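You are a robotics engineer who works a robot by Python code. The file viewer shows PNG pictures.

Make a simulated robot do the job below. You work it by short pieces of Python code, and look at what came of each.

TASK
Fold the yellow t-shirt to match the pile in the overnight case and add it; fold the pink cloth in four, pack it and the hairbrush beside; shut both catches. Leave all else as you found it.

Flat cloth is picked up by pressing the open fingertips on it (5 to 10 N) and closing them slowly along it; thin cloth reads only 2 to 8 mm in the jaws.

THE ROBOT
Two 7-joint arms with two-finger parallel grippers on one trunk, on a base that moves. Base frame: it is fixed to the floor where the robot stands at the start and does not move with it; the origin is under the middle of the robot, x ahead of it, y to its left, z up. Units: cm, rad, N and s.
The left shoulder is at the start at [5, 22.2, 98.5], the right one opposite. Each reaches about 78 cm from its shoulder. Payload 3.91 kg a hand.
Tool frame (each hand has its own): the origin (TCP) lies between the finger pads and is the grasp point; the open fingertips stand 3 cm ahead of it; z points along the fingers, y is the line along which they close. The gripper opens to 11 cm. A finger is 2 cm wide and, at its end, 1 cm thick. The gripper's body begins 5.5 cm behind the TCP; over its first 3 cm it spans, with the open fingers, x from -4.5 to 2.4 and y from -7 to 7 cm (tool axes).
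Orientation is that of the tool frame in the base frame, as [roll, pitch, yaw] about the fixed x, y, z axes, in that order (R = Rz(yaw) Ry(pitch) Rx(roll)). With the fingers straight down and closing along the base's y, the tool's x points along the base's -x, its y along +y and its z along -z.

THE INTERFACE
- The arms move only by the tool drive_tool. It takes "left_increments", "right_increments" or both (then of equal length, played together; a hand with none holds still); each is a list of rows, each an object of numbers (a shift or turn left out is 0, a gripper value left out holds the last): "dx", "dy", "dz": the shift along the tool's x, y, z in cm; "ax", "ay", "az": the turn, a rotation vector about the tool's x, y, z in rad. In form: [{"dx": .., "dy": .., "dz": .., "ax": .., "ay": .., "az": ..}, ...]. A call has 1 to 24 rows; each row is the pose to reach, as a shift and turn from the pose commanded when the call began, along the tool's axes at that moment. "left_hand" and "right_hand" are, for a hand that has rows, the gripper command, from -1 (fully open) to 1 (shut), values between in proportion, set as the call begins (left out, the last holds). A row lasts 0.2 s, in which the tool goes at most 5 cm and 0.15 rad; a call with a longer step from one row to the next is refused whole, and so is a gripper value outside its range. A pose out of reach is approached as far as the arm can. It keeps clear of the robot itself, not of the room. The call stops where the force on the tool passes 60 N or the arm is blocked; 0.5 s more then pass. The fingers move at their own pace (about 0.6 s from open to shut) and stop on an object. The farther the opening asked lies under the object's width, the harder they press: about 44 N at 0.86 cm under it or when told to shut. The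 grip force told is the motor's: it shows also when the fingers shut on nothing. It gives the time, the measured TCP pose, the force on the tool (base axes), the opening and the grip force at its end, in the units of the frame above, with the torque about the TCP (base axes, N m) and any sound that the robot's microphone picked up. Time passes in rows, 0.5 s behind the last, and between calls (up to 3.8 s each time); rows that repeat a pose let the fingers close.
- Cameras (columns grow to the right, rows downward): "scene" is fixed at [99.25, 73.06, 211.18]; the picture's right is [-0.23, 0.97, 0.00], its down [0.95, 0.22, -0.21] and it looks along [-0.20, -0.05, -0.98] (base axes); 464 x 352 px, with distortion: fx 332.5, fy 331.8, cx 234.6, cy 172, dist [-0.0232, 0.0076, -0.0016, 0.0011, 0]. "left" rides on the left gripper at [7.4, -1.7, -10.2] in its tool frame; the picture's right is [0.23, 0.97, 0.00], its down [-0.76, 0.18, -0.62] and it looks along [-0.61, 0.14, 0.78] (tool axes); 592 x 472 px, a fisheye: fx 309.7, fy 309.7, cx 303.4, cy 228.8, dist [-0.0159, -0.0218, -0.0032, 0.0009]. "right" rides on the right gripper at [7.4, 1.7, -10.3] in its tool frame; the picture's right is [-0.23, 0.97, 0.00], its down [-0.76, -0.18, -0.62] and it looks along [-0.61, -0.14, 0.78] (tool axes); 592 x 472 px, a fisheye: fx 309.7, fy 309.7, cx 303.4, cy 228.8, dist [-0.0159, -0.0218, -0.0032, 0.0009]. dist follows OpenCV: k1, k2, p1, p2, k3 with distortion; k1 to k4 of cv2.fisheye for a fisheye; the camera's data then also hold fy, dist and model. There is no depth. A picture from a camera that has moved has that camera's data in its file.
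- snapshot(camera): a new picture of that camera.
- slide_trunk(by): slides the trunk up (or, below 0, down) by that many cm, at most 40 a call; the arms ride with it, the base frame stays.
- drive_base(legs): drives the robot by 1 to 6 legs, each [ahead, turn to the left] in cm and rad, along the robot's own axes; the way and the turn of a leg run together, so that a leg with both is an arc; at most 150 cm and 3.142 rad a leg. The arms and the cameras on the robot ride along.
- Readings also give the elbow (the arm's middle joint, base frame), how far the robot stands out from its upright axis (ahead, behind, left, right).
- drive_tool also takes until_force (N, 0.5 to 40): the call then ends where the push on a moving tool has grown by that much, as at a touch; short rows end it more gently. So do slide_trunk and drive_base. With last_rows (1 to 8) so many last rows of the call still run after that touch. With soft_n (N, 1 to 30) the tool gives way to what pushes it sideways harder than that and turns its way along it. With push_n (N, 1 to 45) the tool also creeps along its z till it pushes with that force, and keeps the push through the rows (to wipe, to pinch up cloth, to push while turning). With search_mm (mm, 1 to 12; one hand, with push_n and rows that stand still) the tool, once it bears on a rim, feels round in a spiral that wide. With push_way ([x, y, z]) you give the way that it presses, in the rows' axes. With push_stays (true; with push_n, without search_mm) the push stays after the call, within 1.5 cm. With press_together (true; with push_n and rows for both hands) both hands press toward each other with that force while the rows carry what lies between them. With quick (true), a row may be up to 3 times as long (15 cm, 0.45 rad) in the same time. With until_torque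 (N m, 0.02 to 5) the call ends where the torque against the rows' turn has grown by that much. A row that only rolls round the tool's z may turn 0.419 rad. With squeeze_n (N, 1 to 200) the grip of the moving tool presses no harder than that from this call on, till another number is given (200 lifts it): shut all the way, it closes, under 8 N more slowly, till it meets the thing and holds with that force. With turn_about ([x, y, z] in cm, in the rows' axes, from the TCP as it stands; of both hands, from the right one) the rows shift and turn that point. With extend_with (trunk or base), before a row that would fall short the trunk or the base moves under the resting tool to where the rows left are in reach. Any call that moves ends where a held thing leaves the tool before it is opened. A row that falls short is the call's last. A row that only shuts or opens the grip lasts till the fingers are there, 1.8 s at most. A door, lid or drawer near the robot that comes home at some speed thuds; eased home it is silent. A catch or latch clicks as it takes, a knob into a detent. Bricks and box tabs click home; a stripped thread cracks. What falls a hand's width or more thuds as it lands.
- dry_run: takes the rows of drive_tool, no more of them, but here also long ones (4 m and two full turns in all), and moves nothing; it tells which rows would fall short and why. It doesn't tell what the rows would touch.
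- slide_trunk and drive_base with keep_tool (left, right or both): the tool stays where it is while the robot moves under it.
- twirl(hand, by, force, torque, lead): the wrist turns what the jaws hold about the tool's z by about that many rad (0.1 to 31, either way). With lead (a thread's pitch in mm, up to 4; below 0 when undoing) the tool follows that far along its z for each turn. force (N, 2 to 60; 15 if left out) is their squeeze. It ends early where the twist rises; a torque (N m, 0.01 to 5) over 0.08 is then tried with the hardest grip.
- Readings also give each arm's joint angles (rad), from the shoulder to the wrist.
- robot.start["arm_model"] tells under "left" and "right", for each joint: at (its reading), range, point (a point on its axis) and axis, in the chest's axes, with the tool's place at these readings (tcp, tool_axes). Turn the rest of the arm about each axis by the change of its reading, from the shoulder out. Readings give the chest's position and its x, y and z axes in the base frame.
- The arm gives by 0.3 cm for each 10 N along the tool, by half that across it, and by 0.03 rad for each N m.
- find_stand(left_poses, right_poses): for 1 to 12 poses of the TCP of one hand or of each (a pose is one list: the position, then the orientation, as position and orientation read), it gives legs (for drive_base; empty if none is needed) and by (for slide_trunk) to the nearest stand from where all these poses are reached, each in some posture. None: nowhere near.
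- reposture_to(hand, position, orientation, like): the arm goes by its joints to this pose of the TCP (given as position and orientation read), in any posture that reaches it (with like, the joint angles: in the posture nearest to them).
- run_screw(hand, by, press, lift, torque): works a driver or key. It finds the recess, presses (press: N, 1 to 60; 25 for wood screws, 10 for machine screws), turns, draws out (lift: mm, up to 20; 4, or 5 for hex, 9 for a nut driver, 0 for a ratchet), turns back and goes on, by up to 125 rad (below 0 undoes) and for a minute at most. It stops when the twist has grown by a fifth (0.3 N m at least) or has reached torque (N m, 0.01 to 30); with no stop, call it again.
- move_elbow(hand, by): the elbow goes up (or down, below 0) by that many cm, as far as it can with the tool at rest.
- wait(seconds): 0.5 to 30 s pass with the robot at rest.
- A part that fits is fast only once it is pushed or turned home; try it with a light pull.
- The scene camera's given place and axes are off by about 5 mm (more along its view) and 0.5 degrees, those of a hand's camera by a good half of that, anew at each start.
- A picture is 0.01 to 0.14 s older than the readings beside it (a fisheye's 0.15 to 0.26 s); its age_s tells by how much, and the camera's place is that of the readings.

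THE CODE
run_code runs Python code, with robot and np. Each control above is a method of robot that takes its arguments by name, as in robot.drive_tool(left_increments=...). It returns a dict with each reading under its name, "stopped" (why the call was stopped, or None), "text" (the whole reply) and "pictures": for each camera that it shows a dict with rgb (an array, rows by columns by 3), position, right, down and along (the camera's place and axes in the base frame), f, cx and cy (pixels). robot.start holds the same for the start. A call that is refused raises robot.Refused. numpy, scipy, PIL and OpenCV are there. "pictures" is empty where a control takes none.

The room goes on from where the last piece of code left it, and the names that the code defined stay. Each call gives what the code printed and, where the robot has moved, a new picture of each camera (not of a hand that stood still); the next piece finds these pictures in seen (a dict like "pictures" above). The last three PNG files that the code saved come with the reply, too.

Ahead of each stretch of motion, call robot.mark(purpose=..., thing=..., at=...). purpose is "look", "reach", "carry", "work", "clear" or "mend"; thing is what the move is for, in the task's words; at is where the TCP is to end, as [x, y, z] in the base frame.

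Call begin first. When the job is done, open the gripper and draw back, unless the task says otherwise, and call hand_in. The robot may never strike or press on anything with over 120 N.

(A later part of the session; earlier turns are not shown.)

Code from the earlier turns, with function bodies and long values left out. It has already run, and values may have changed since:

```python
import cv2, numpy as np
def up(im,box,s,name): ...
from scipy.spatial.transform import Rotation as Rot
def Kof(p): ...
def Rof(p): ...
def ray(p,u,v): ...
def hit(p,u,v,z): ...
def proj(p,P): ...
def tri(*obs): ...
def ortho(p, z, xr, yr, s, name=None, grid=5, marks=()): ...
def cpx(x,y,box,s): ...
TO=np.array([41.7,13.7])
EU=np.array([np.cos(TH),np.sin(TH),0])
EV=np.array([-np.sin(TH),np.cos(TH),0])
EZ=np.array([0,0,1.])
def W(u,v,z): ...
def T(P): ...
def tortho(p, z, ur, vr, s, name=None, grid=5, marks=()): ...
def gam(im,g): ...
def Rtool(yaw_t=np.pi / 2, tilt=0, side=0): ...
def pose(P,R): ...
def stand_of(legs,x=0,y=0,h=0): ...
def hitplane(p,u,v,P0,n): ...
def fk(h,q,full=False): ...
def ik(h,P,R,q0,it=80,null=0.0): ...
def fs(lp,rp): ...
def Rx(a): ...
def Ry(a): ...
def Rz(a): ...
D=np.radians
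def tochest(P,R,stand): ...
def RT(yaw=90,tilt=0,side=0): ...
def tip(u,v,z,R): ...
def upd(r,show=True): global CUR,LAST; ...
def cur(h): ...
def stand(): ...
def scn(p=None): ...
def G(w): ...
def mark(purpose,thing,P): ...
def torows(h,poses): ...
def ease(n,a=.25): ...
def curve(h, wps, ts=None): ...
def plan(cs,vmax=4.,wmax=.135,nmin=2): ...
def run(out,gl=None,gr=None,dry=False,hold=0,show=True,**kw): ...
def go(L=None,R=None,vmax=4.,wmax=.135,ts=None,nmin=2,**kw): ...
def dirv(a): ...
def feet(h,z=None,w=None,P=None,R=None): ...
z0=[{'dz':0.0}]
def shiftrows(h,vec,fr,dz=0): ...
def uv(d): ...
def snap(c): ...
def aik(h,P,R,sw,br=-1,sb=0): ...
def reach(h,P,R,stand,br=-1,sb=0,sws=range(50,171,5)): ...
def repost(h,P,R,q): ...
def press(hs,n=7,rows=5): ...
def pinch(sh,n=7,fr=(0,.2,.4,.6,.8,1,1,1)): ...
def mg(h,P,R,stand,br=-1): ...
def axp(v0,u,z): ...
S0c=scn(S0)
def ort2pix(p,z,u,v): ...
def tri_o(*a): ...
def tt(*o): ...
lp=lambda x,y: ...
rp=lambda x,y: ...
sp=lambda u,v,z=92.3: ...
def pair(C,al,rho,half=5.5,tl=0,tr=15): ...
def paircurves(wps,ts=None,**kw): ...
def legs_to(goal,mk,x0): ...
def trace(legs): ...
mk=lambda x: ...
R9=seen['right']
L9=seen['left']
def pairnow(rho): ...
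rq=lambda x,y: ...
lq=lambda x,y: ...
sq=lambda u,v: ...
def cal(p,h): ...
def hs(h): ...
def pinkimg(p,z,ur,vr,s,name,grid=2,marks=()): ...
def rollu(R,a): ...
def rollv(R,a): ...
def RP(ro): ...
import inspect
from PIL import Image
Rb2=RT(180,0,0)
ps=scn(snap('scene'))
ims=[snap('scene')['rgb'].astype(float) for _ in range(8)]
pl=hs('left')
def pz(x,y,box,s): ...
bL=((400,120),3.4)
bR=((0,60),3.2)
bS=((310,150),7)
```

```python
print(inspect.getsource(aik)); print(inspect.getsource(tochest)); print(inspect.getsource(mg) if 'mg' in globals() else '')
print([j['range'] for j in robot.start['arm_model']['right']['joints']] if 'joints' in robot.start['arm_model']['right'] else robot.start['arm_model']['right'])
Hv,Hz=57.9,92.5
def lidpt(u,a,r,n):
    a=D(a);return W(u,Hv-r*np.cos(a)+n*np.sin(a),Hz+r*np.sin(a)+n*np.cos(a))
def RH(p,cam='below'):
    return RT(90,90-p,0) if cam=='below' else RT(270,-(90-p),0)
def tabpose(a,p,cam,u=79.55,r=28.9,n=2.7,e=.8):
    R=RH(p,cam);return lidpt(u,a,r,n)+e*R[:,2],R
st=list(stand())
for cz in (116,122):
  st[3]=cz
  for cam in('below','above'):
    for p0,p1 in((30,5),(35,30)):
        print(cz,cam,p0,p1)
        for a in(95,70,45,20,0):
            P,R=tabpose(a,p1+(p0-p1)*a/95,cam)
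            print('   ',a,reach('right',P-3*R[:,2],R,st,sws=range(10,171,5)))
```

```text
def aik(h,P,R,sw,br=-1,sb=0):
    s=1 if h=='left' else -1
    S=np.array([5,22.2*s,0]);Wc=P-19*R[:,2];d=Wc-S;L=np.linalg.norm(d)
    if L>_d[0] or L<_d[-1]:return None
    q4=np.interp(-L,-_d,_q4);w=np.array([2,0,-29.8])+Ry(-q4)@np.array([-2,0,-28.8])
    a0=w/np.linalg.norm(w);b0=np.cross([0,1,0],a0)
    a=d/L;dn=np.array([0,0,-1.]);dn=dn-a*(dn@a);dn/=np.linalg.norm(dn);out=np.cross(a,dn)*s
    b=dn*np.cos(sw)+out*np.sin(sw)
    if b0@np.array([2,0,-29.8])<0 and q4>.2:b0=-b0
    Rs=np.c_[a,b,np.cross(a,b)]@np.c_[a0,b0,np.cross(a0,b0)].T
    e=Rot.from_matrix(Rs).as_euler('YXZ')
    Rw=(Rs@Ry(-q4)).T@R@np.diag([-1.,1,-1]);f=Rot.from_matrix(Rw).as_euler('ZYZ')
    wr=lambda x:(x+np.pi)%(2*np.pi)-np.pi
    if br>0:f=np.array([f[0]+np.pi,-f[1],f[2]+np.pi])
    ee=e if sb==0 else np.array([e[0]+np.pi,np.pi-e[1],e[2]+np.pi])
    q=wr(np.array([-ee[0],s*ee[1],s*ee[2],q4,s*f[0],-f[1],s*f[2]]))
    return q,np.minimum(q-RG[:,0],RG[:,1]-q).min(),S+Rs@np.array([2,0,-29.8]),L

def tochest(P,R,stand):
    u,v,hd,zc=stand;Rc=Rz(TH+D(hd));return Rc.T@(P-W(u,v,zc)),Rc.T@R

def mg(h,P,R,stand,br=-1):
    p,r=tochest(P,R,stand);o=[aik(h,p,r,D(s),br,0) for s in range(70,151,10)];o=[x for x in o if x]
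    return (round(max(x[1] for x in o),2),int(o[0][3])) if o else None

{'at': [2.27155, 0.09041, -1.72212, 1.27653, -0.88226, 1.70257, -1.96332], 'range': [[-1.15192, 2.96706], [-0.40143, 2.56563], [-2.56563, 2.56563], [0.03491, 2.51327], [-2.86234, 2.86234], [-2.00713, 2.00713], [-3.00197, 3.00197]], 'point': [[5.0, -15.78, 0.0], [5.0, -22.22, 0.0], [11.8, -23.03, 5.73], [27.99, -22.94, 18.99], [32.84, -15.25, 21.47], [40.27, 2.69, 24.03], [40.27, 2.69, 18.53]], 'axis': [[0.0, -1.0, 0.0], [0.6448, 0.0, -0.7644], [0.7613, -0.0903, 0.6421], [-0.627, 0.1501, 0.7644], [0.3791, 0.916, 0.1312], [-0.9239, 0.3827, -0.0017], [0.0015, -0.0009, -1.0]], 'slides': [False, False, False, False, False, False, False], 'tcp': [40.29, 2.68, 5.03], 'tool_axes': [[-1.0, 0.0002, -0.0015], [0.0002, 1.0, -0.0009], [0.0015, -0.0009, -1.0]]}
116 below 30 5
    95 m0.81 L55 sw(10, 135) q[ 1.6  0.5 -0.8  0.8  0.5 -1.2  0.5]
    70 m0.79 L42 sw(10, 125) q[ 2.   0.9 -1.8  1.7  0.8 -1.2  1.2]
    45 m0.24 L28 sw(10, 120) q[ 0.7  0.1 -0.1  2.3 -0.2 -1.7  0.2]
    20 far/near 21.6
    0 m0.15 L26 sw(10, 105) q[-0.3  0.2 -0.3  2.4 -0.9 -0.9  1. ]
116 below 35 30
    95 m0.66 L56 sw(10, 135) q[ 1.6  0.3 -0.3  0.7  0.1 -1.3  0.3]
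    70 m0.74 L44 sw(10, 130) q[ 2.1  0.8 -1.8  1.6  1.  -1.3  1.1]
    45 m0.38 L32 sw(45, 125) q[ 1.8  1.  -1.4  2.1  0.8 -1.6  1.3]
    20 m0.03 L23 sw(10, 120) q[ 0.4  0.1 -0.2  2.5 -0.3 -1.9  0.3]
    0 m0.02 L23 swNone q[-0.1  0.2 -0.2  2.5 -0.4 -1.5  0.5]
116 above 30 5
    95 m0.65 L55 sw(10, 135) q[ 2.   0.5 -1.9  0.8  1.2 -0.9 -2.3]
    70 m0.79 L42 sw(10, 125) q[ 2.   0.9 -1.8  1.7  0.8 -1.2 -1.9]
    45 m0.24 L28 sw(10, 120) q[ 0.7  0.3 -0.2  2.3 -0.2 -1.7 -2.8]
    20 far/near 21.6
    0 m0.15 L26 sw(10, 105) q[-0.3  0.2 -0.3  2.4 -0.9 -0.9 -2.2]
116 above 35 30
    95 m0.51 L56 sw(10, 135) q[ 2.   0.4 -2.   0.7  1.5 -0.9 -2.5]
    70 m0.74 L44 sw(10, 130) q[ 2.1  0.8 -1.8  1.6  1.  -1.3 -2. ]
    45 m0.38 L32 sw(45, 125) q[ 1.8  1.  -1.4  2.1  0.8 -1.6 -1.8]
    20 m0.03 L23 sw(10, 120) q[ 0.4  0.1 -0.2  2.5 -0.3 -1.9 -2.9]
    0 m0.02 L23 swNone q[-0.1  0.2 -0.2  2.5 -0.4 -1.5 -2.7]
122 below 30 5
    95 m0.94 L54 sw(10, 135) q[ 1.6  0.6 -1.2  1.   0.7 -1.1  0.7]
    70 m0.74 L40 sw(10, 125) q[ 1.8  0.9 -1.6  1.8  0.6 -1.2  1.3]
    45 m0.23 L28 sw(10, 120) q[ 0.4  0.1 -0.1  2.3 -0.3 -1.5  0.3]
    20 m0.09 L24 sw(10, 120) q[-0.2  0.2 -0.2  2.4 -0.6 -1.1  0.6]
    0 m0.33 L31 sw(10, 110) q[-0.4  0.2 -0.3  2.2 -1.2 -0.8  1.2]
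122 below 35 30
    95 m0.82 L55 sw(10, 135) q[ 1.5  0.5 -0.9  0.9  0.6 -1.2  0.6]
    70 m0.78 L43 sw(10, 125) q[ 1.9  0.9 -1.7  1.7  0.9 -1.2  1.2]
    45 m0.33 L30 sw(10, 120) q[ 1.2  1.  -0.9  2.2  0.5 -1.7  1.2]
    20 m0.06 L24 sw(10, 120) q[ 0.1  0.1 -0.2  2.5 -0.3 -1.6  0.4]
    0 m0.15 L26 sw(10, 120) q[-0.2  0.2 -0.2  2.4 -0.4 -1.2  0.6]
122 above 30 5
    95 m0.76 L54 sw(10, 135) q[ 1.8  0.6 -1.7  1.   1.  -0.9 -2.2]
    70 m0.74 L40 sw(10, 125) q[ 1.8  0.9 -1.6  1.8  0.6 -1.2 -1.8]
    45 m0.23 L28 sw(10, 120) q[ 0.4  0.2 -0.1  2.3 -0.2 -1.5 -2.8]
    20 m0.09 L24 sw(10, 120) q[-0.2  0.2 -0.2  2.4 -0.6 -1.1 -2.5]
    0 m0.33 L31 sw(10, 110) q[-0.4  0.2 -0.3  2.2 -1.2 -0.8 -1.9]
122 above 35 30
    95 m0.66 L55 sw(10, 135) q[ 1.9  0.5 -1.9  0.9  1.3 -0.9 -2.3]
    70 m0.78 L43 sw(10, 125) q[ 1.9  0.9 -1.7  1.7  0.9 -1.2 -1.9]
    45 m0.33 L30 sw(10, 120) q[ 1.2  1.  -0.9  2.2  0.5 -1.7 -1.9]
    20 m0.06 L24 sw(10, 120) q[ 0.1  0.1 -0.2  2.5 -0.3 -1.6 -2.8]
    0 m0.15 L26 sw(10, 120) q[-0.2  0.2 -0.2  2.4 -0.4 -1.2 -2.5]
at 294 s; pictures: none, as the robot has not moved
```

```python
for hd in (93,97):
    st=[69.4,-18.9,hd,122]
    print(hd)
    for a in(95,70,45,30,20,10,0):
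        P,R=tabpose(a,12+(24-12)*a/95,'below')
        print('   ',a,reach('right',P-3*R[:,2],R,st,sws=range(30,171,5)))
mark('clear','hairbrush',tip(89.2,35.3,94,Rb2))
P,R=cur('right')
rows=torows('right',[(P,R)]*2+[(P+EZ*z,R) for z in (.4,1.5,3.2,5.2,7.2,8.6,9.2)])
r=upd(robot.drive_tool(right_increments=rows,right_hand=G(2.7)))
pr=hs('right')
tortho(pr,85.5,(76,104),(26,56),28,'a.png',grid=2)
```

```text
93
    95 m0.37 L58 sw(30, 145) q[ 1.5 -0.  -0.7  0.4  0.3 -0.8  0.5]
    70 m0.92 L45 sw(30, 145) q[ 1.8  0.5 -1.6  1.5  0.6 -1.1  1.3]
    45 m0.47 L34 sw(30, 140) q[ 0.7  0.2 -0.6  2.  -0.1 -1.5  0.6]
    30 m0.30 L30 sw(30, 140) q[ 0.5  0.3 -0.6  2.2 -0.3 -1.4  0.7]
    20 m0.27 L29 sw(30, 135) q[ 0.3  0.4 -0.7  2.2 -0.5 -1.3  0.8]
    10 m0.31 L30 sw(30, 130) q[ 0.2  0.4 -0.8  2.2 -0.6 -1.2  1. ]
    0 m0.42 L33 sw(30, 125) q[ 0.1  0.4 -0.8  2.1 -0.8 -1.1  1.2]
97
    95 m0.64 L57 sw(30, 145) q[ 1.6  0.2 -1.3  0.7  0.7 -0.8  0.8]
    70 m0.89 L44 sw(30, 140) q[ 1.8  0.6 -1.7  1.6  0.6 -1.1  1.3]
    45 m0.41 L32 sw(30, 140) q[ 0.7  0.3 -0.5  2.1 -0.1 -1.5  0.6]
    30 m0.24 L28 sw(30, 135) q[ 0.4  0.4 -0.6  2.3 -0.3 -1.4  0.7]
    20 m0.22 L28 sw(30, 130) q[ 0.2  0.4 -0.6  2.3 -0.5 -1.3  0.8]
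    10 m0.26 L29 sw(30, 130) q[ 0.1  0.5 -0.7  2.2 -0.7 -1.2  1. ]
    0 m0.38 L32 sw(30, 125) q[ 0.   0.5 -0.7  2.1 -0.8 -1.1  1.2]
t 296.3 stop: None | base [ 69.4 -18.9] 108.2 chest z 108.6
  left tips [ 23.98  -2.6  100.78] F [-1.2 -0.9  1.4] w 4.0 g 0.1 elb [ 18. -28. 110.] q [ 2.03  1.53 -1.51  2.1   1.87 -2.01 -0.4 ]
  right tips [89.16 35.22 94.04] F [0.2 0.5 1.1] w 2.68 g 0.0 elb [109.  15. 110.] q [ 1.68  1.11 -1.47  1.62  1.64 -1.77 -0.74]
  > right joints allow a turn about the tool's z of: [3.665, -2.269]
  > stops so far: 1
at 296 s; pictures: scene, right, a.png
```

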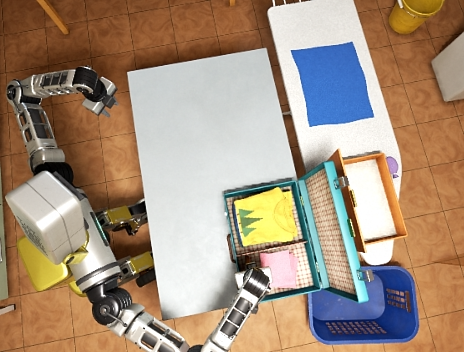

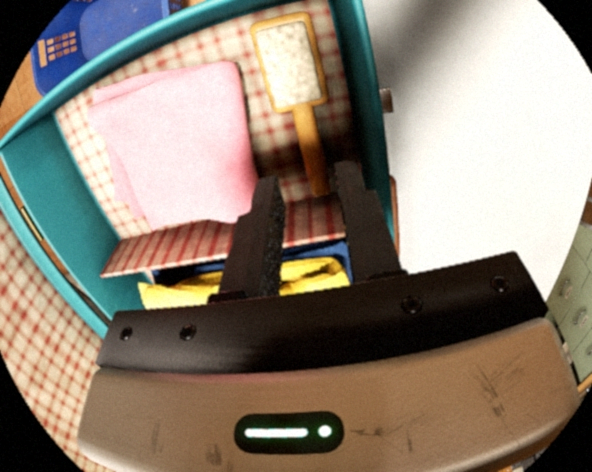

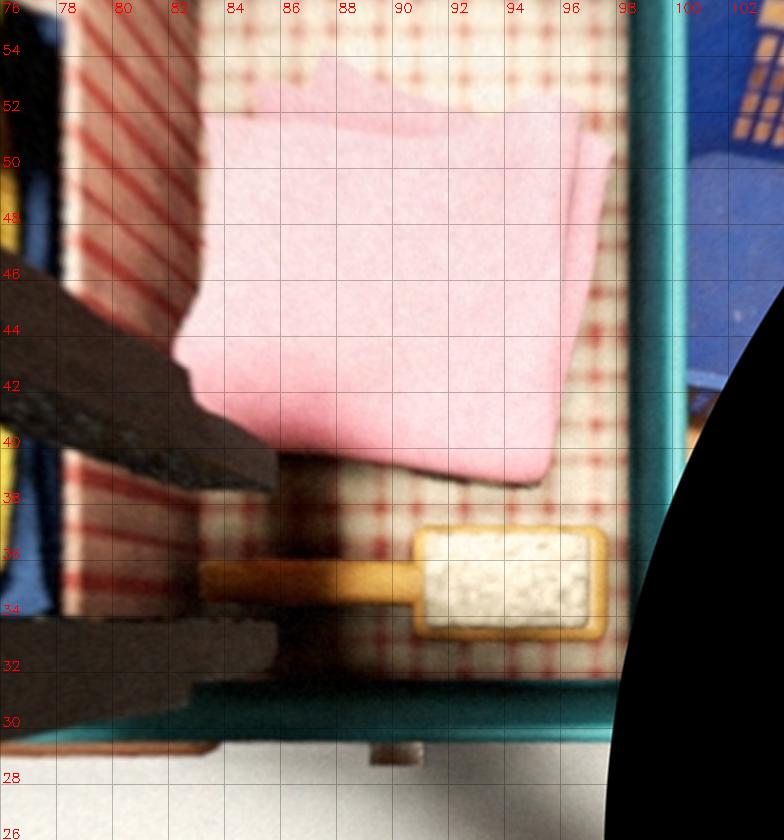

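```python
P0,R0_=tabpose(95,24,'below')
mark('reach','lid of the overnight case',P0-3*R0_[:,2])
r=upd(robot.slide_trunk(by=13.4))
r=upd(robot.drive_base(legs=[[0,D(-11)]]))
print(stand())
Ppre=P0-6*R0_[:,2]
Pc,Rc_=cur('right');print(T(Pc+3*Rc_[:,2]))
from scipy.spatial.transform import Slerp
sl=Slerp([0,1],Rot.from_matrix([Rc_,R0_]))
path=[(W(91,38,114),sl(.4).as_matrix()),(W(82,50,122.5),sl(.85).as_matrix()),(Ppre,R0_)]
for P,R in path: print(T(P).round(1),reach('right',P-3*R[:,2],R,stand()))
d=go(R=path+[(P0,R0_)],dry=True)
```

```text
t 298.5 stop: None | base [ 69.4 -18.9] 108.2 chest z 121.89
  left tips [ 24.    -2.55 114.14] F [-0.2 -0.5  1.7] w 4.0 g 0.2 elb [ 18. -28. 123.] q [ 2.01  1.53 -1.49  2.1   1.88 -2.01 -0.4 ]
  right tips [ 89.18  35.22 107.37] F [ 0.3 -0.7  1. ] w 2.68 g 0.1 elb [109.  15. 124.] q [ 1.69  1.11 -1.48  1.62  1.64 -1.76 -0.74]
  > stops so far: 1
t 299.9 stop: None | base [ 69.7 -18.9] 97.0 chest z 121.89
  left tips [ 27.95   5.73 114.17] F [-0.3 -0.2  0.8] w 4.0 g 0.0 elb [ 17. -18. 123.] q [ 2.01  1.53 -1.49  2.1   1.88 -2.01 -0.4 ]
  right tips [ 99.09  30.45 107.39] F [2.1 1.8 2.8] w 2.68 g 0.2 elb [114.   7. 124.] q [ 1.69  1.11 -1.48  1.62  1.64 -1.76 -0.74]
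  > stops so far: 1
(np.float64(69.65457075491847), np.float64(-18.949321173806126), np.float64(97.00868633162986), 121.89)
[ 99.0866086   30.45123121 107.39006519]
[ 91.  38. 114.] m0.72 L42 sw(50, 120) q[ 2.   1.  -1.7  1.7  1.6 -1.3 -0.1]
[ 82.   50.  122.5] m0.91 L45 sw(50, 135) q[ 1.8  0.7 -1.6  1.5  1.  -1.1  0.8]
[ 79.6  58.4 123.2] m0.84 L52 sw(50, 140) q[ 1.8  0.4 -1.5  1.1  0.8 -1.   1. ]
20 rows: every row is in reach
at 300 s; pictures: scene, right, left
```

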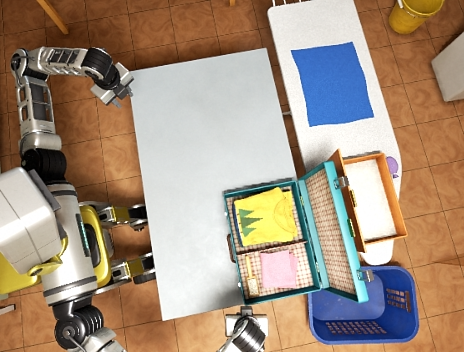

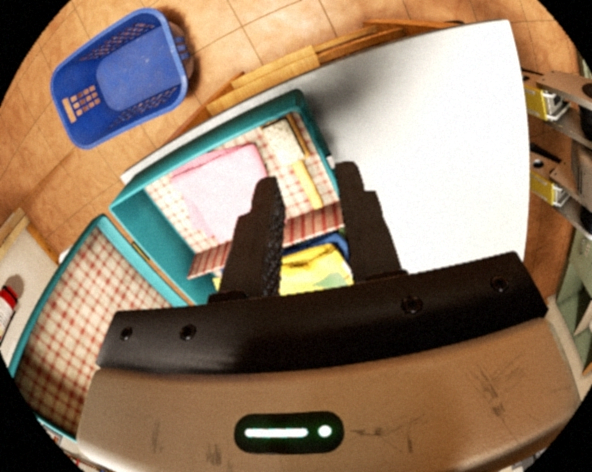

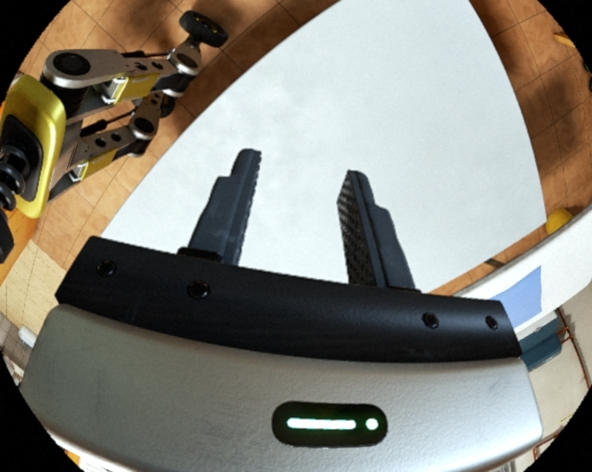

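```python
def avg(cam,n=8):
    p=snap(cam);ims=[p['rgb'].astype(float)]+[snap(cam)['rgb'].astype(float) for _ in range(n-1)]
    p=dict(p);p['rgb']=np.mean(ims,0).round().astype(np.uint8)
    return scn(p) if cam=='scene' else cal(p,cam)
Sopen=avg('scene')
tortho(Sopen,92.3,(56,103),(25,62),22,'a.png',grid=2)
tortho(S0c,84.2,(0,102),(-2,62),10,'b.png',grid=5)
Ropen=avg('right',4)
up(Ropen['rgb'],(80,70,380,310),3.5,'c.png')
```

```text
at 300 s; pictures: a.png, b.png, c.png
```

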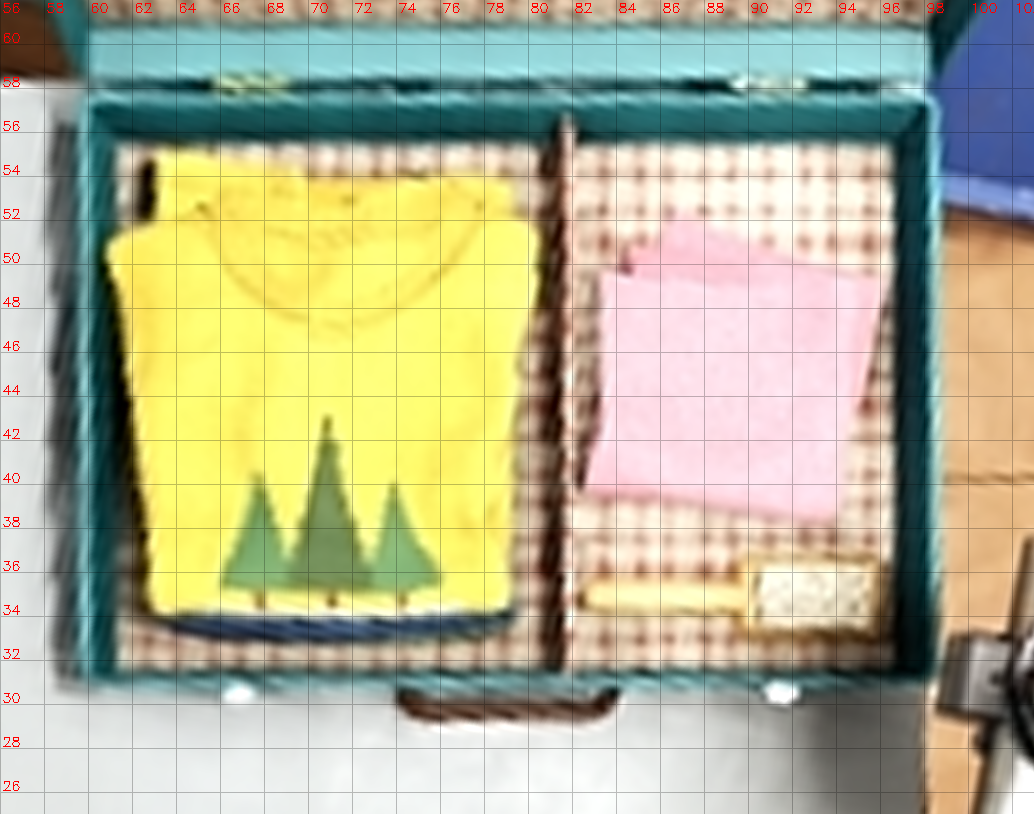

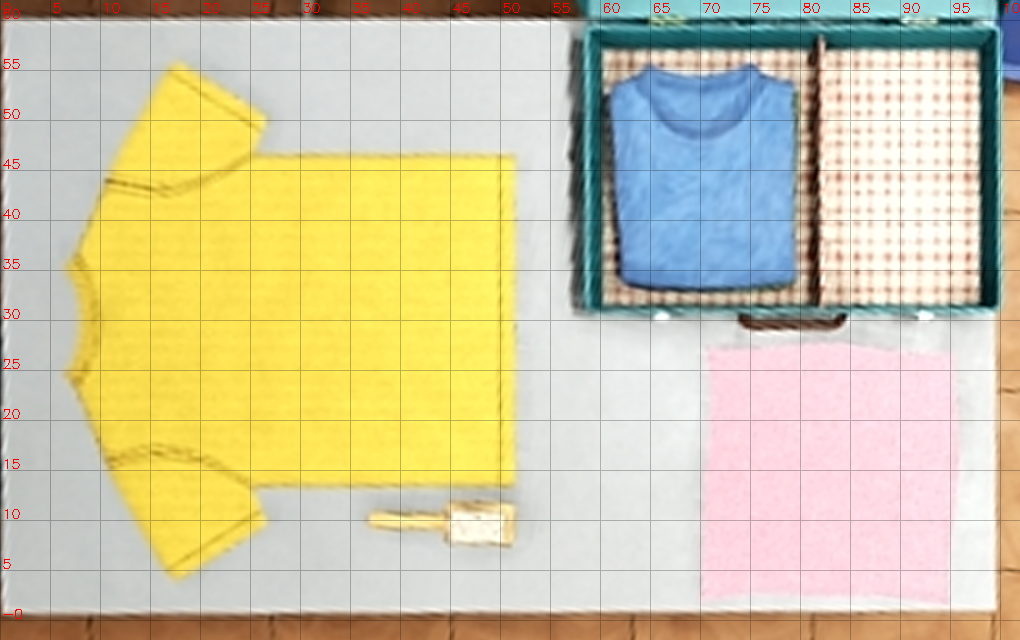

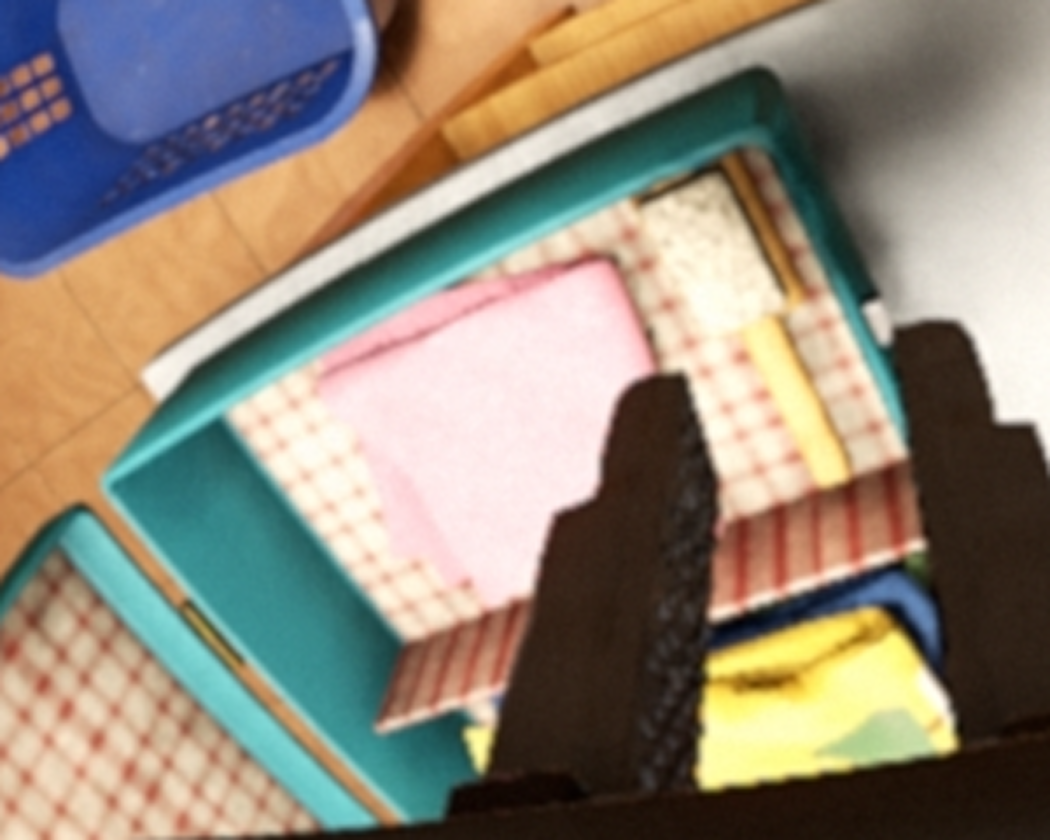

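```python
Ppre=P0-5*R0_[:,2]
path=[(W(91,38,114),sl(.4).as_matrix()),(W(82,50,122.5),sl(.85).as_matrix()),(Ppre,R0_)]
r=go(R=path,gr=7.5)
pr=avg('right',4);Rt1=pr
up(pr['rgb'],(100,40,500,320),2.8,'a.png')
ps=avg('scene',4)
tortho(ps,121.5,(60,100),(45,72),24,'b.png',grid=2,marks=feet('right'))
```

```text
t 304.0 stop: None | base [ 69.7 -18.9] 97.0 chest z 121.8
  left tips [ 27.93   5.74 114.17] F [-0.7  0.1  1. ] w 4.0 g 0.1 elb [ 17. -18. 123.] q [ 2.01  1.53 -1.48  2.1   1.88 -2.01 -0.4 ]
  right tips [ 79.51  59.24 122.78] F [ 0.9 -2.2  2.7] w 7.47 g 0.2 elb [ 98.  18. 125.] q [ 1.68  0.42 -1.42  1.06  0.7  -0.99  0.95]
  > right joints allow a turn about the tool's z of: [3.142, -4.363]
  > stops so far: 1
at 304 s; pictures: scene, right, a.png, b.png
```

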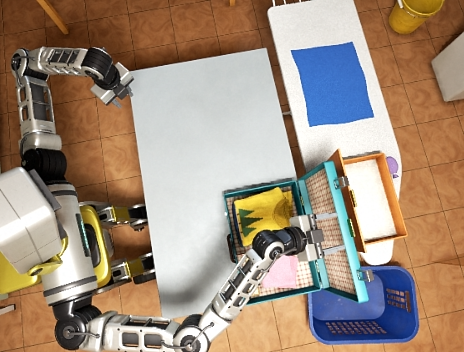

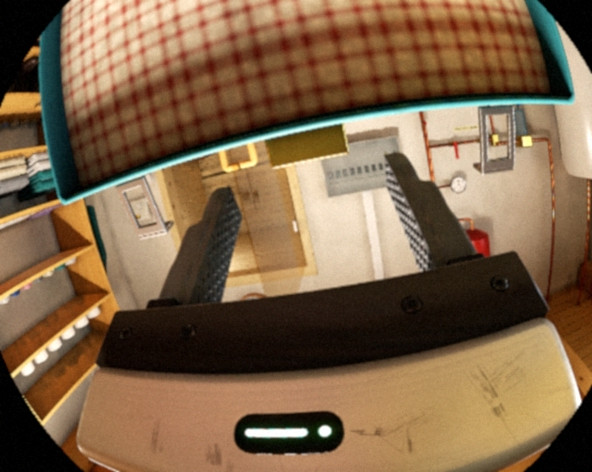

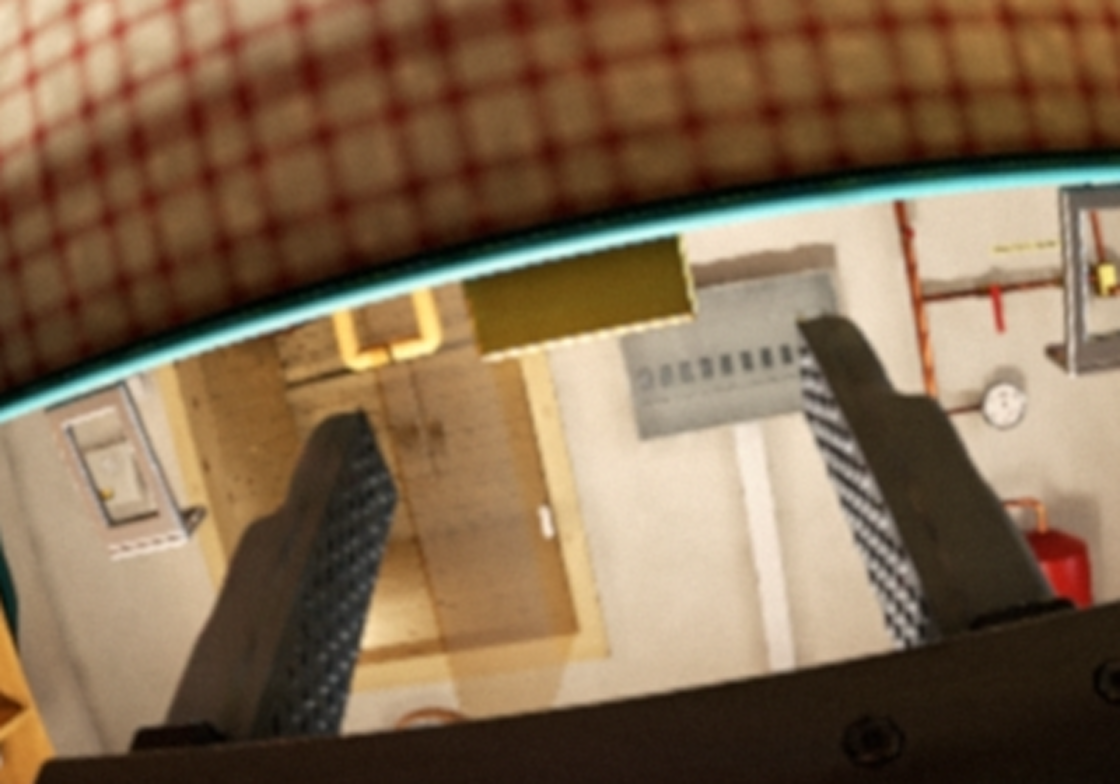

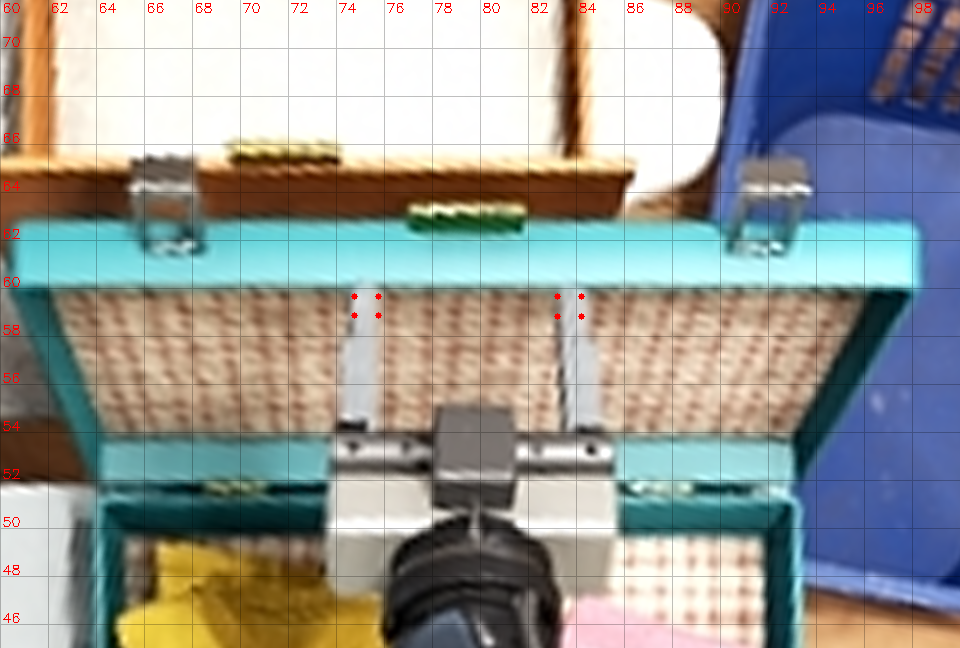

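```python
b=((100,40),2.8)
for px in [(483,360),(696,317),(464,283),(683,236)]:
    print([T(hitplane(pr,*pz(*px,*b),W(0,v,0),EV)).round(2) for v in(62.8,63.3)])
print('rim outer edge',[T(hitplane(pr,*pz(575,257,*b),W(0,v,0),EV)).round(2) for v in(60.6,61)])
for px in [(62,204),(574,103)]:
    print('corner',[T(hitplane(pr,*px,W(0,v,0),EV)).round(2) for v in(60.6,61)])
print(tt((pr,*pz(696,317,*b)),(Sopen,*pz(285,483,*bS))), tt((pr,*pz(483,360,*b)),(Sopen,*pz(315,607,*bS))))
print(tt((pr,574,103),(Sopen,*pz(98,88,*bS))), tt((pr,62,204),(Sopen,*pz(340,1072,*bS))))
print(T(pr['position']))
# front view of plane v=63.2
def vortho(p,v,ur,zr,s,name=None,grid=2):
    us=np.arange(ur[0],ur[1],1/s);zs=np.arange(zr[1],zr[0],-1/s)
    Z,U=np.meshgrid(zs,us,indexing='ij')
    P=np.r_[TO,0]+U.ravel()[:,None]*EU+v*EV+Z.ravel()[:,None]*EZ
    q=proj(p,P).reshape(U.shape+(2,)).astype(np.float32)
    im=cv2.remap(np.ascontiguousarray(p['rgb']),q[...,0],q[...,1],cv2.INTER_CUBIC);ov=im.copy()
    gu=np.arange(np.ceil(ur[0]/grid)*grid,ur[1],grid);gz=np.arange(np.ceil(zr[0]/grid)*grid,zr[1],grid)
    for u in gu: c=int(round((u-ur[0])*s));cv2.line(ov,(c,0),(c,im.shape[0]),(0,0,0),1)
    for z in gz: r=int(round((zr[1]-z)*s));cv2.line(ov,(0,r),(im.shape[1],r),(0,0,0),1)
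    im=cv2.addWeighted(im,.75,ov,.25,0)
    for u in gu: cv2.putText(im,'%g'%u,(int((u-ur[0])*s)+2,12),0,.45,(255,0,0),1)
    for z in gz: cv2.putText(im,'%g'%z,(2,int((zr[1]-z)*s)-2),0,.45,(255,0,0),1)
    if name:Image.fromarray(im).save(name)
    return im
vortho(pr,63.2,(56,103),(114,128),26,'a.png')
up(pr['rgb'],(100,160,200,260),8,'b.png');up(pr['rgb'],(455,90,555,190),8,'c.png')
```

```text
[array([ 81.92,  62.8 , 121.58]), array([ 82.02,  63.3 , 121.6 ])]
[array([ 77.22,  62.8 , 121.59]), array([ 77.19,  63.3 , 121.6 ])]
[array([ 81.96,  62.8 , 119.83]), array([ 82.07,  63.3 , 119.8 ])]
[array([ 77.14,  62.8 , 119.82]), array([ 77.11,  63.3 , 119.78])]
rim outer edge [array([ 79.32,  60.6 , 119.96]), array([ 79.35,  61.  , 119.93])]
corner [array([ 98.73,  60.6 , 119.72]), array([ 99.23,  61.  , 119.68])]
corner [array([ 60.35,  60.6 , 119.8 ]), array([ 59.92,  61.  , 119.77])]
(array([ 77.15,  63.41, 121.6 ]), [0.04, 0.04]) (array([ 81.94,  63.3 , 121.6 ]), [0.08, 0.08])
(array([ 60.25,  60.7 , 119.8 ]), [0.01, 0.01]) (array([ 98.71,  60.52, 119.71]), [0.05, 0.05])
[ 78.0546927   44.13249278 121.057746  ]
at 304 s; pictures: a.png, b.png, c.png
```

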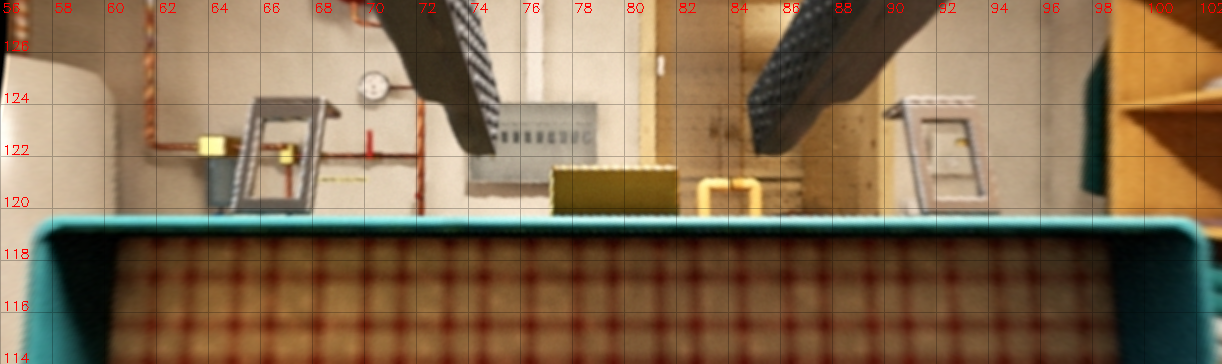

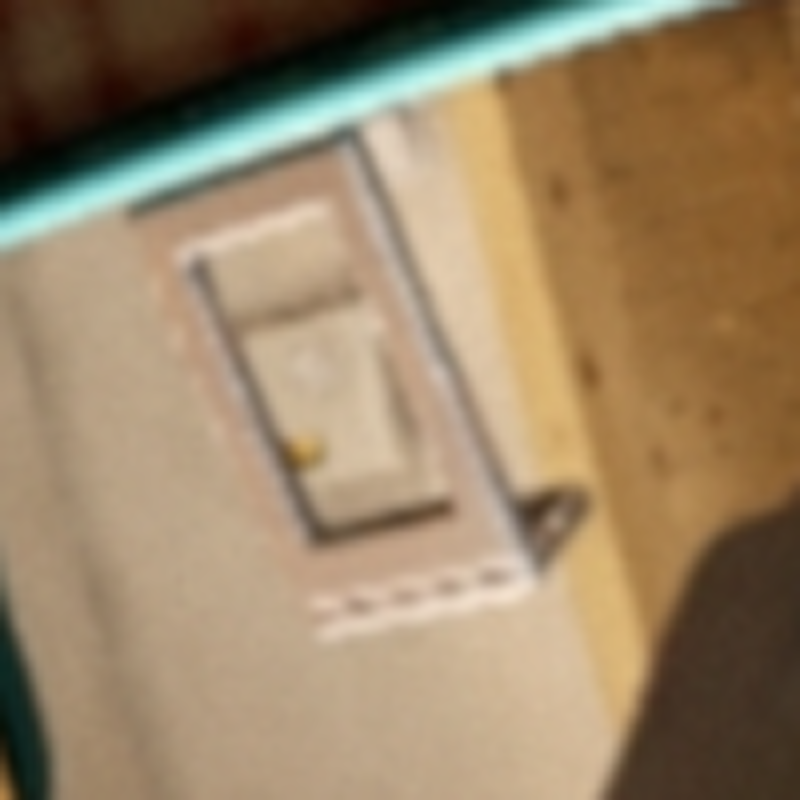

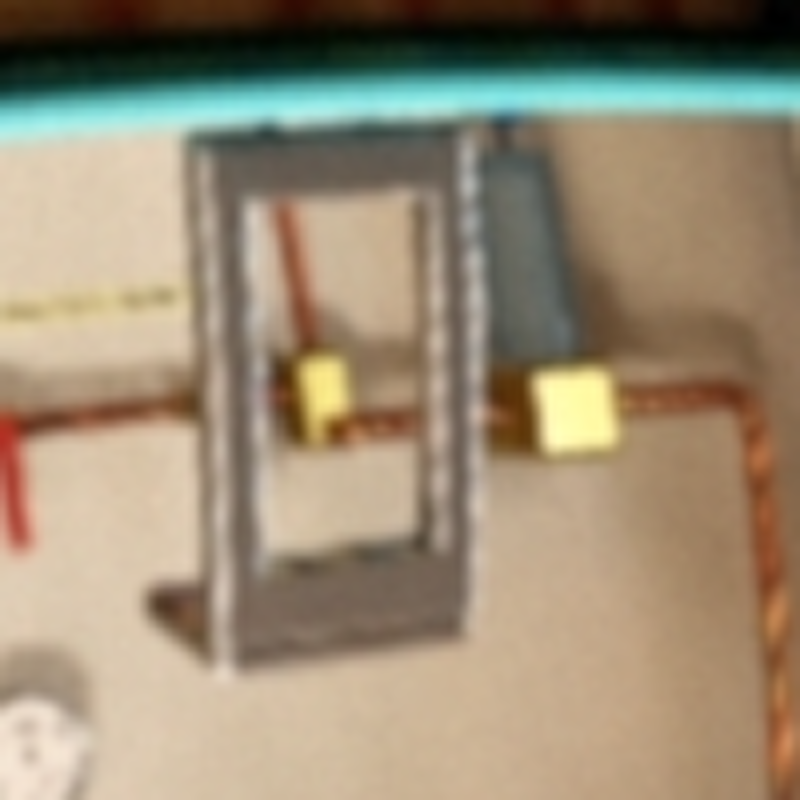

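```python
def sp(u,v,z=92.3,p=Sopen):return tuple(proj(p,W(u,v,z)[None])[0])
bo=((80,70),3.5)
print('hinge R centre',tt((Ropen,*pz(213,636,*bo)),(Sopen,*sp(90.95,58.2))))
print('hinge R centre L9',tt((L9,*pz(58,350,*bL)),(Sopen,*sp(90.95,58.2))))
print('hinge L centre R9',tt((R9,*pz(472,214,*bR)),(Sopen,*sp(67.4,58.2))))
print('rear right corner',tt((Ropen,*pz(103,487,*bo)),(Sopen,*sp(98.5,57.7))))
print('hinge R two hands',tt((Ropen,*pz(213,636,*bo)),(L9,*pz(58,350,*bL))))
print('striker R',tt((Ropen,*pz(880,322,*bo)),(Sopen,*sp(91.5,30.5))))
print('lid rear R corner',T(hitplane(Ropen,*pz(82,507,*bo),W(98.8,0,0),EU)).round(2), T(hitplane(Ropen,*pz(103,487,*bo),W(98.8,0,0),EU)).round(2))
def uortho(p,u,vr,zr,s,name=None,grid=2,marks=()):
    vs=np.arange(vr[0],vr[1],1/s);zs=np.arange(zr[1],zr[0],-1/s)
    Z,V=np.meshgrid(zs,vs,indexing='ij')
    P=np.r_[TO,0]+u*EU+V.ravel()[:,None]*EV+Z.ravel()[:,None]*EZ
    q=proj(p,P).reshape(V.shape+(2,)).astype(np.float32)
    im=cv2.remap(np.ascontiguousarray(p['rgb']),q[...,0],q[...,1],cv2.INTER_CUBIC);ov=im.copy()
    gu=np.arange(np.ceil(vr[0]/grid)*grid,vr[1],grid);gz=np.arange(np.ceil(zr[0]/grid)*grid,zr[1],grid)
    for x in gu: c=int(round((x-vr[0])*s));cv2.line(ov,(c,0),(c,im.shape[0]),(0,0,0),1)
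    for z in gz: r=int(round((zr[1]-z)*s));cv2.line(ov,(0,r),(im.shape[1],r),(0,0,0),1)
    im=cv2.addWeighted(im,.75,ov,.25,0)
    for x in gu: cv2.putText(im,'%g'%x,(int((x-vr[0])*s)+2,12),0,.45,(255,0,0),1)
    for z in gz: cv2.putText(im,'%g'%z,(2,int((zr[1]-z)*s)-2),0,.45,(255,0,0),1)
    for m in marks: cv2.circle(im,(int((m[0]-vr[0])*s),int((zr[1]-m[1])*s)),3,(255,0,0),-1)
    if name:Image.fromarray(im).save(name)
    return im
print(T(Ropen['position']))
uortho(Ropen,98.8,(28,68),(82,122),24,'a.png');
```

```text
hinge R centre (array([91.18, 58.39, 92.24]), [0.27, 0.27])
hinge R centre L9 (array([91.09, 58.18, 92.1 ]), [0.13, 0.13])
hinge L centre R9 (array([67.51, 58.14, 92.77]), [0.08, 0.08])
rear right corner (array([98.75, 57.87, 92.08]), [0.23, 0.23])
hinge R two hands (array([91.37, 58.57, 92.03]), [0.19, 0.19])
striker R (array([91.72, 30.56, 90.66]), [0.08, 0.08])
lid rear R corner [98.8  59.47 92.3 ] [98.8  58.61 91.54]
[106.33553231  27.61580427 120.434284  ]
at 304 s; pictures: a.png
```

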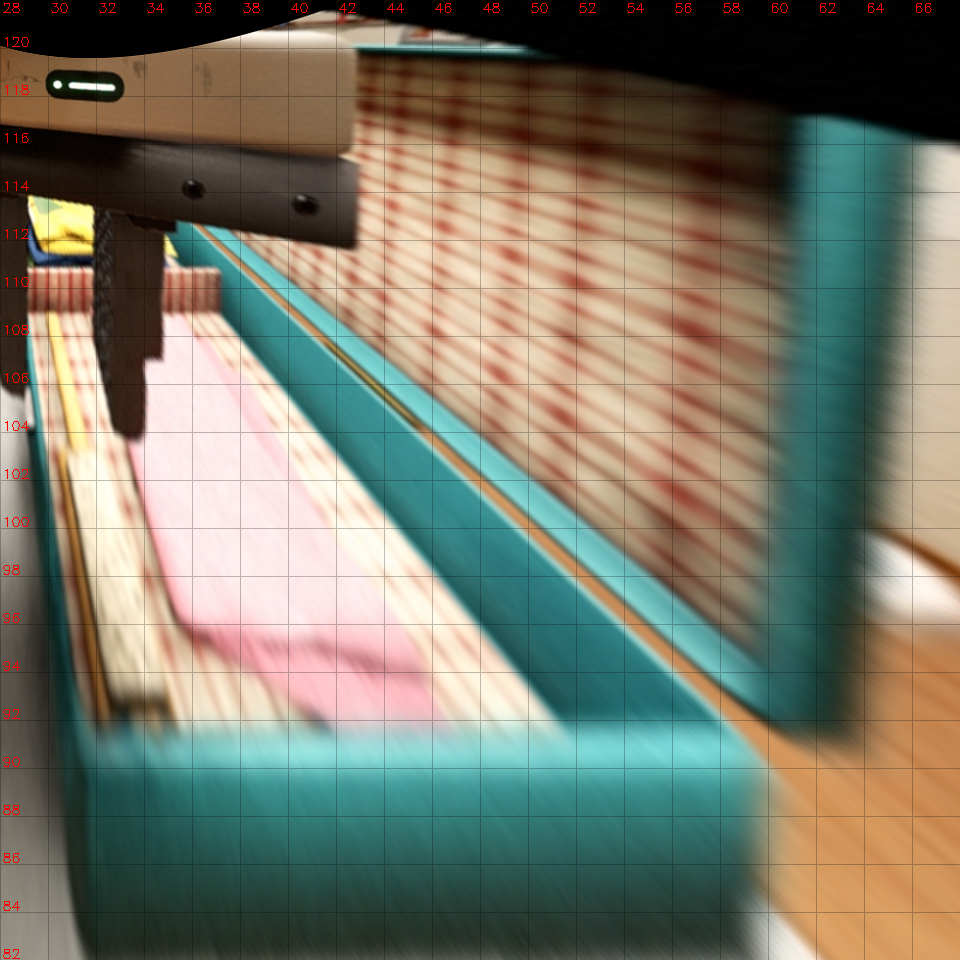

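```python
Hv,Hz=58.2,92.55
def tp(a,r=28.8,n=2.6,e=.7):return tabpose(a,12+12*a/95,'below',u=79.57,r=r,n=n,e=e)
P0,R0_=tp(95);print(T(P0))
mark('reach','lid of the overnight case',P0-3*R0_[:,2])
r=go(R=[(P0-2*R0_[:,2],R0_),(P0,R0_)],vmax=1.5,gr=6.2)
pr=hs('right');vortho(pr,63.3,(70,90),(116,126),50,'a.png',grid=1)
d=go(R=[tp(a) for a in np.linspace(90,0,10)],dry=True)
```

```text
[ 79.57        63.93967343 120.72908672]
t 305.5 stop: None | base [ 69.7 -18.9] 97.0 chest z 121.8
  left tips [ 27.94   5.74 114.18] F [-0.6  0.1  1.2] w 4.0 g 0.1 elb [ 17. -18. 123.] q [ 2.01  1.53 -1.48  2.1   1.88 -2.01 -0.4 ]
  right tips [ 79.64  63.9  120.72] F [ 1.8 -0.7  3.7] w 6.24 g 0.1 elb [ 93.  19. 124.] q [ 1.65  0.26 -1.39  0.67  0.75 -0.8   0.78]
  > right joints allow a turn about the tool's z of: [2.443, -3.84]
  > stops so far: 1
16 rows: every row is in reach
at 305 s; pictures: scene, right, a.png
```

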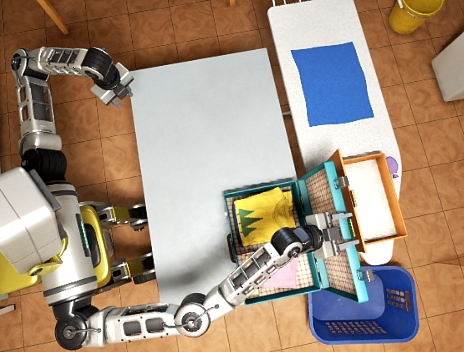

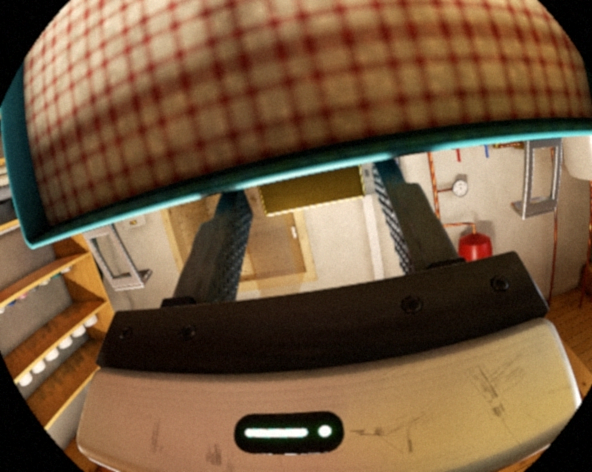

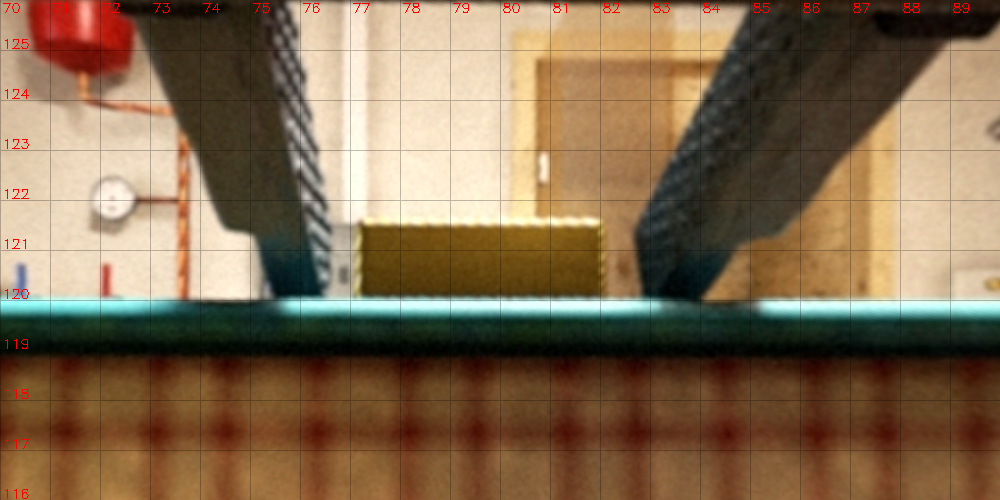

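```python
r=upd(robot.drive_tool(right_increments=z0*3,right_hand=1,squeeze_n=10))
if 4.3<r['right_grip_width']<5.3:
    Pe,Re=tp(0);mark('work','lid of the overnight case',Pe-3*Re[:,2])
    aa=[94.3,92.5,89.5,85.5,81,76,71,66.5,63,60.8,60]
    r=upd(robot.drive_tool(right_increments=torows('right',[(P-3*R[:,2],R) for P,R in map(tp,aa)])))
    print(r['text'][:1500])
pr=hs('right');up(pr['rgb'],(170,90,450,290),4,'a.png')
ps=avg('scene',3);tortho(ps,T(tp(60)[0])[2],(56,103),(35,62),24,'b.png',grid=2,marks=feet('right'))
```

```text
t 307.0 stop: None | base [ 69.7 -18.9] 97.0 chest z 121.8
  left tips [ 27.92   5.75 114.17] F [-0.6  0.1  1.1] w 4.0 g 0.1 elb [ 17. -18. 123.] q [ 2.01  1.53 -1.48  2.1   1.88 -2.01 -0.4 ]
  right tips [ 79.59  63.93 120.69] F [ 0.9 -1.1  3.6] w 4.99 g 10.9 elb [ 93.  19. 124.] q [ 1.65  0.25 -1.39  0.67  0.75 -0.8   0.78]
  > right joints allow a turn about the tool's z of: [2.443, -3.84]
  > stops so far: 1
t 309.5 stop: None | base [ 69.7 -18.9] 97.0 chest z 121.88
  left tips [ 27.97   5.77 114.18] F [-0.8  0.1  1.1] w 4.0 g 0.0 elb [ 17. -18. 123.] q [ 2.01  1.53 -1.48  2.1   1.88 -2.01 -0.4 ]
  right tips [ 79.62  46.78 118.68] F [ 4.9 -1.4  1.1] w 4.99 g 10.4 elb [106.  15. 122.] q [ 1.59  0.72 -1.45  1.82  0.44 -1.3   1.34]
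  > right joints allow a turn about the tool's z of: [2.967, -5.061]
  > stops so far: 1
time_s: 309.5
left_position: [64.89, 30.35, 117.18]
left_orientation: [-3.138, 0.002, -2.063]
left_wrist_force: [-0.8, -0.2, 1.1]
left_moment: [0.02, 0.06, -0.04]
left_grip_width: 4.0
left_grasp_force: 0.0
left_joint angles: [2.012, 1.532, -1.485, 2.1, 1.876, -2.011, -0.398]
left_elbow: [64.3, 4.4, 123.4]
right_position: [96.55, 86.23, 119.68]
right_orientation: [3.135, 1.231, -1.164]
right_wrist_force: [5.1, 0.7, 1.1]
right_moment: [-0.33, 0.05, 0.55]
right_grip_width: 4.99
right_grasp_force: 10.4
right_joint angles: [1.587, 0.719, -1.454, 1.822, 0.435, -1.3, 1.34]
right_elbow: [132.4, 70.1, 122.5]
right joints allow a turn about the tool's z of: [2.967, -5.061]
trunk travel left (down, up): [-46.1, 2.2]
robot x, y, heading: [113.04, 24.72, 2.112]
stands out: [65.0, 29.0, 58.0, 47.0]
chest position: [112.74, 24.68, 121.88]
chest axes: [[-0.5174, 0.8557, -0.0003], [-0.8557, -0.5174, 0.0004], [0.0002, 0.0005, 1.0]]
stops so far: 1
at 310 s; pictures: scene, right, a.png, b.png
```

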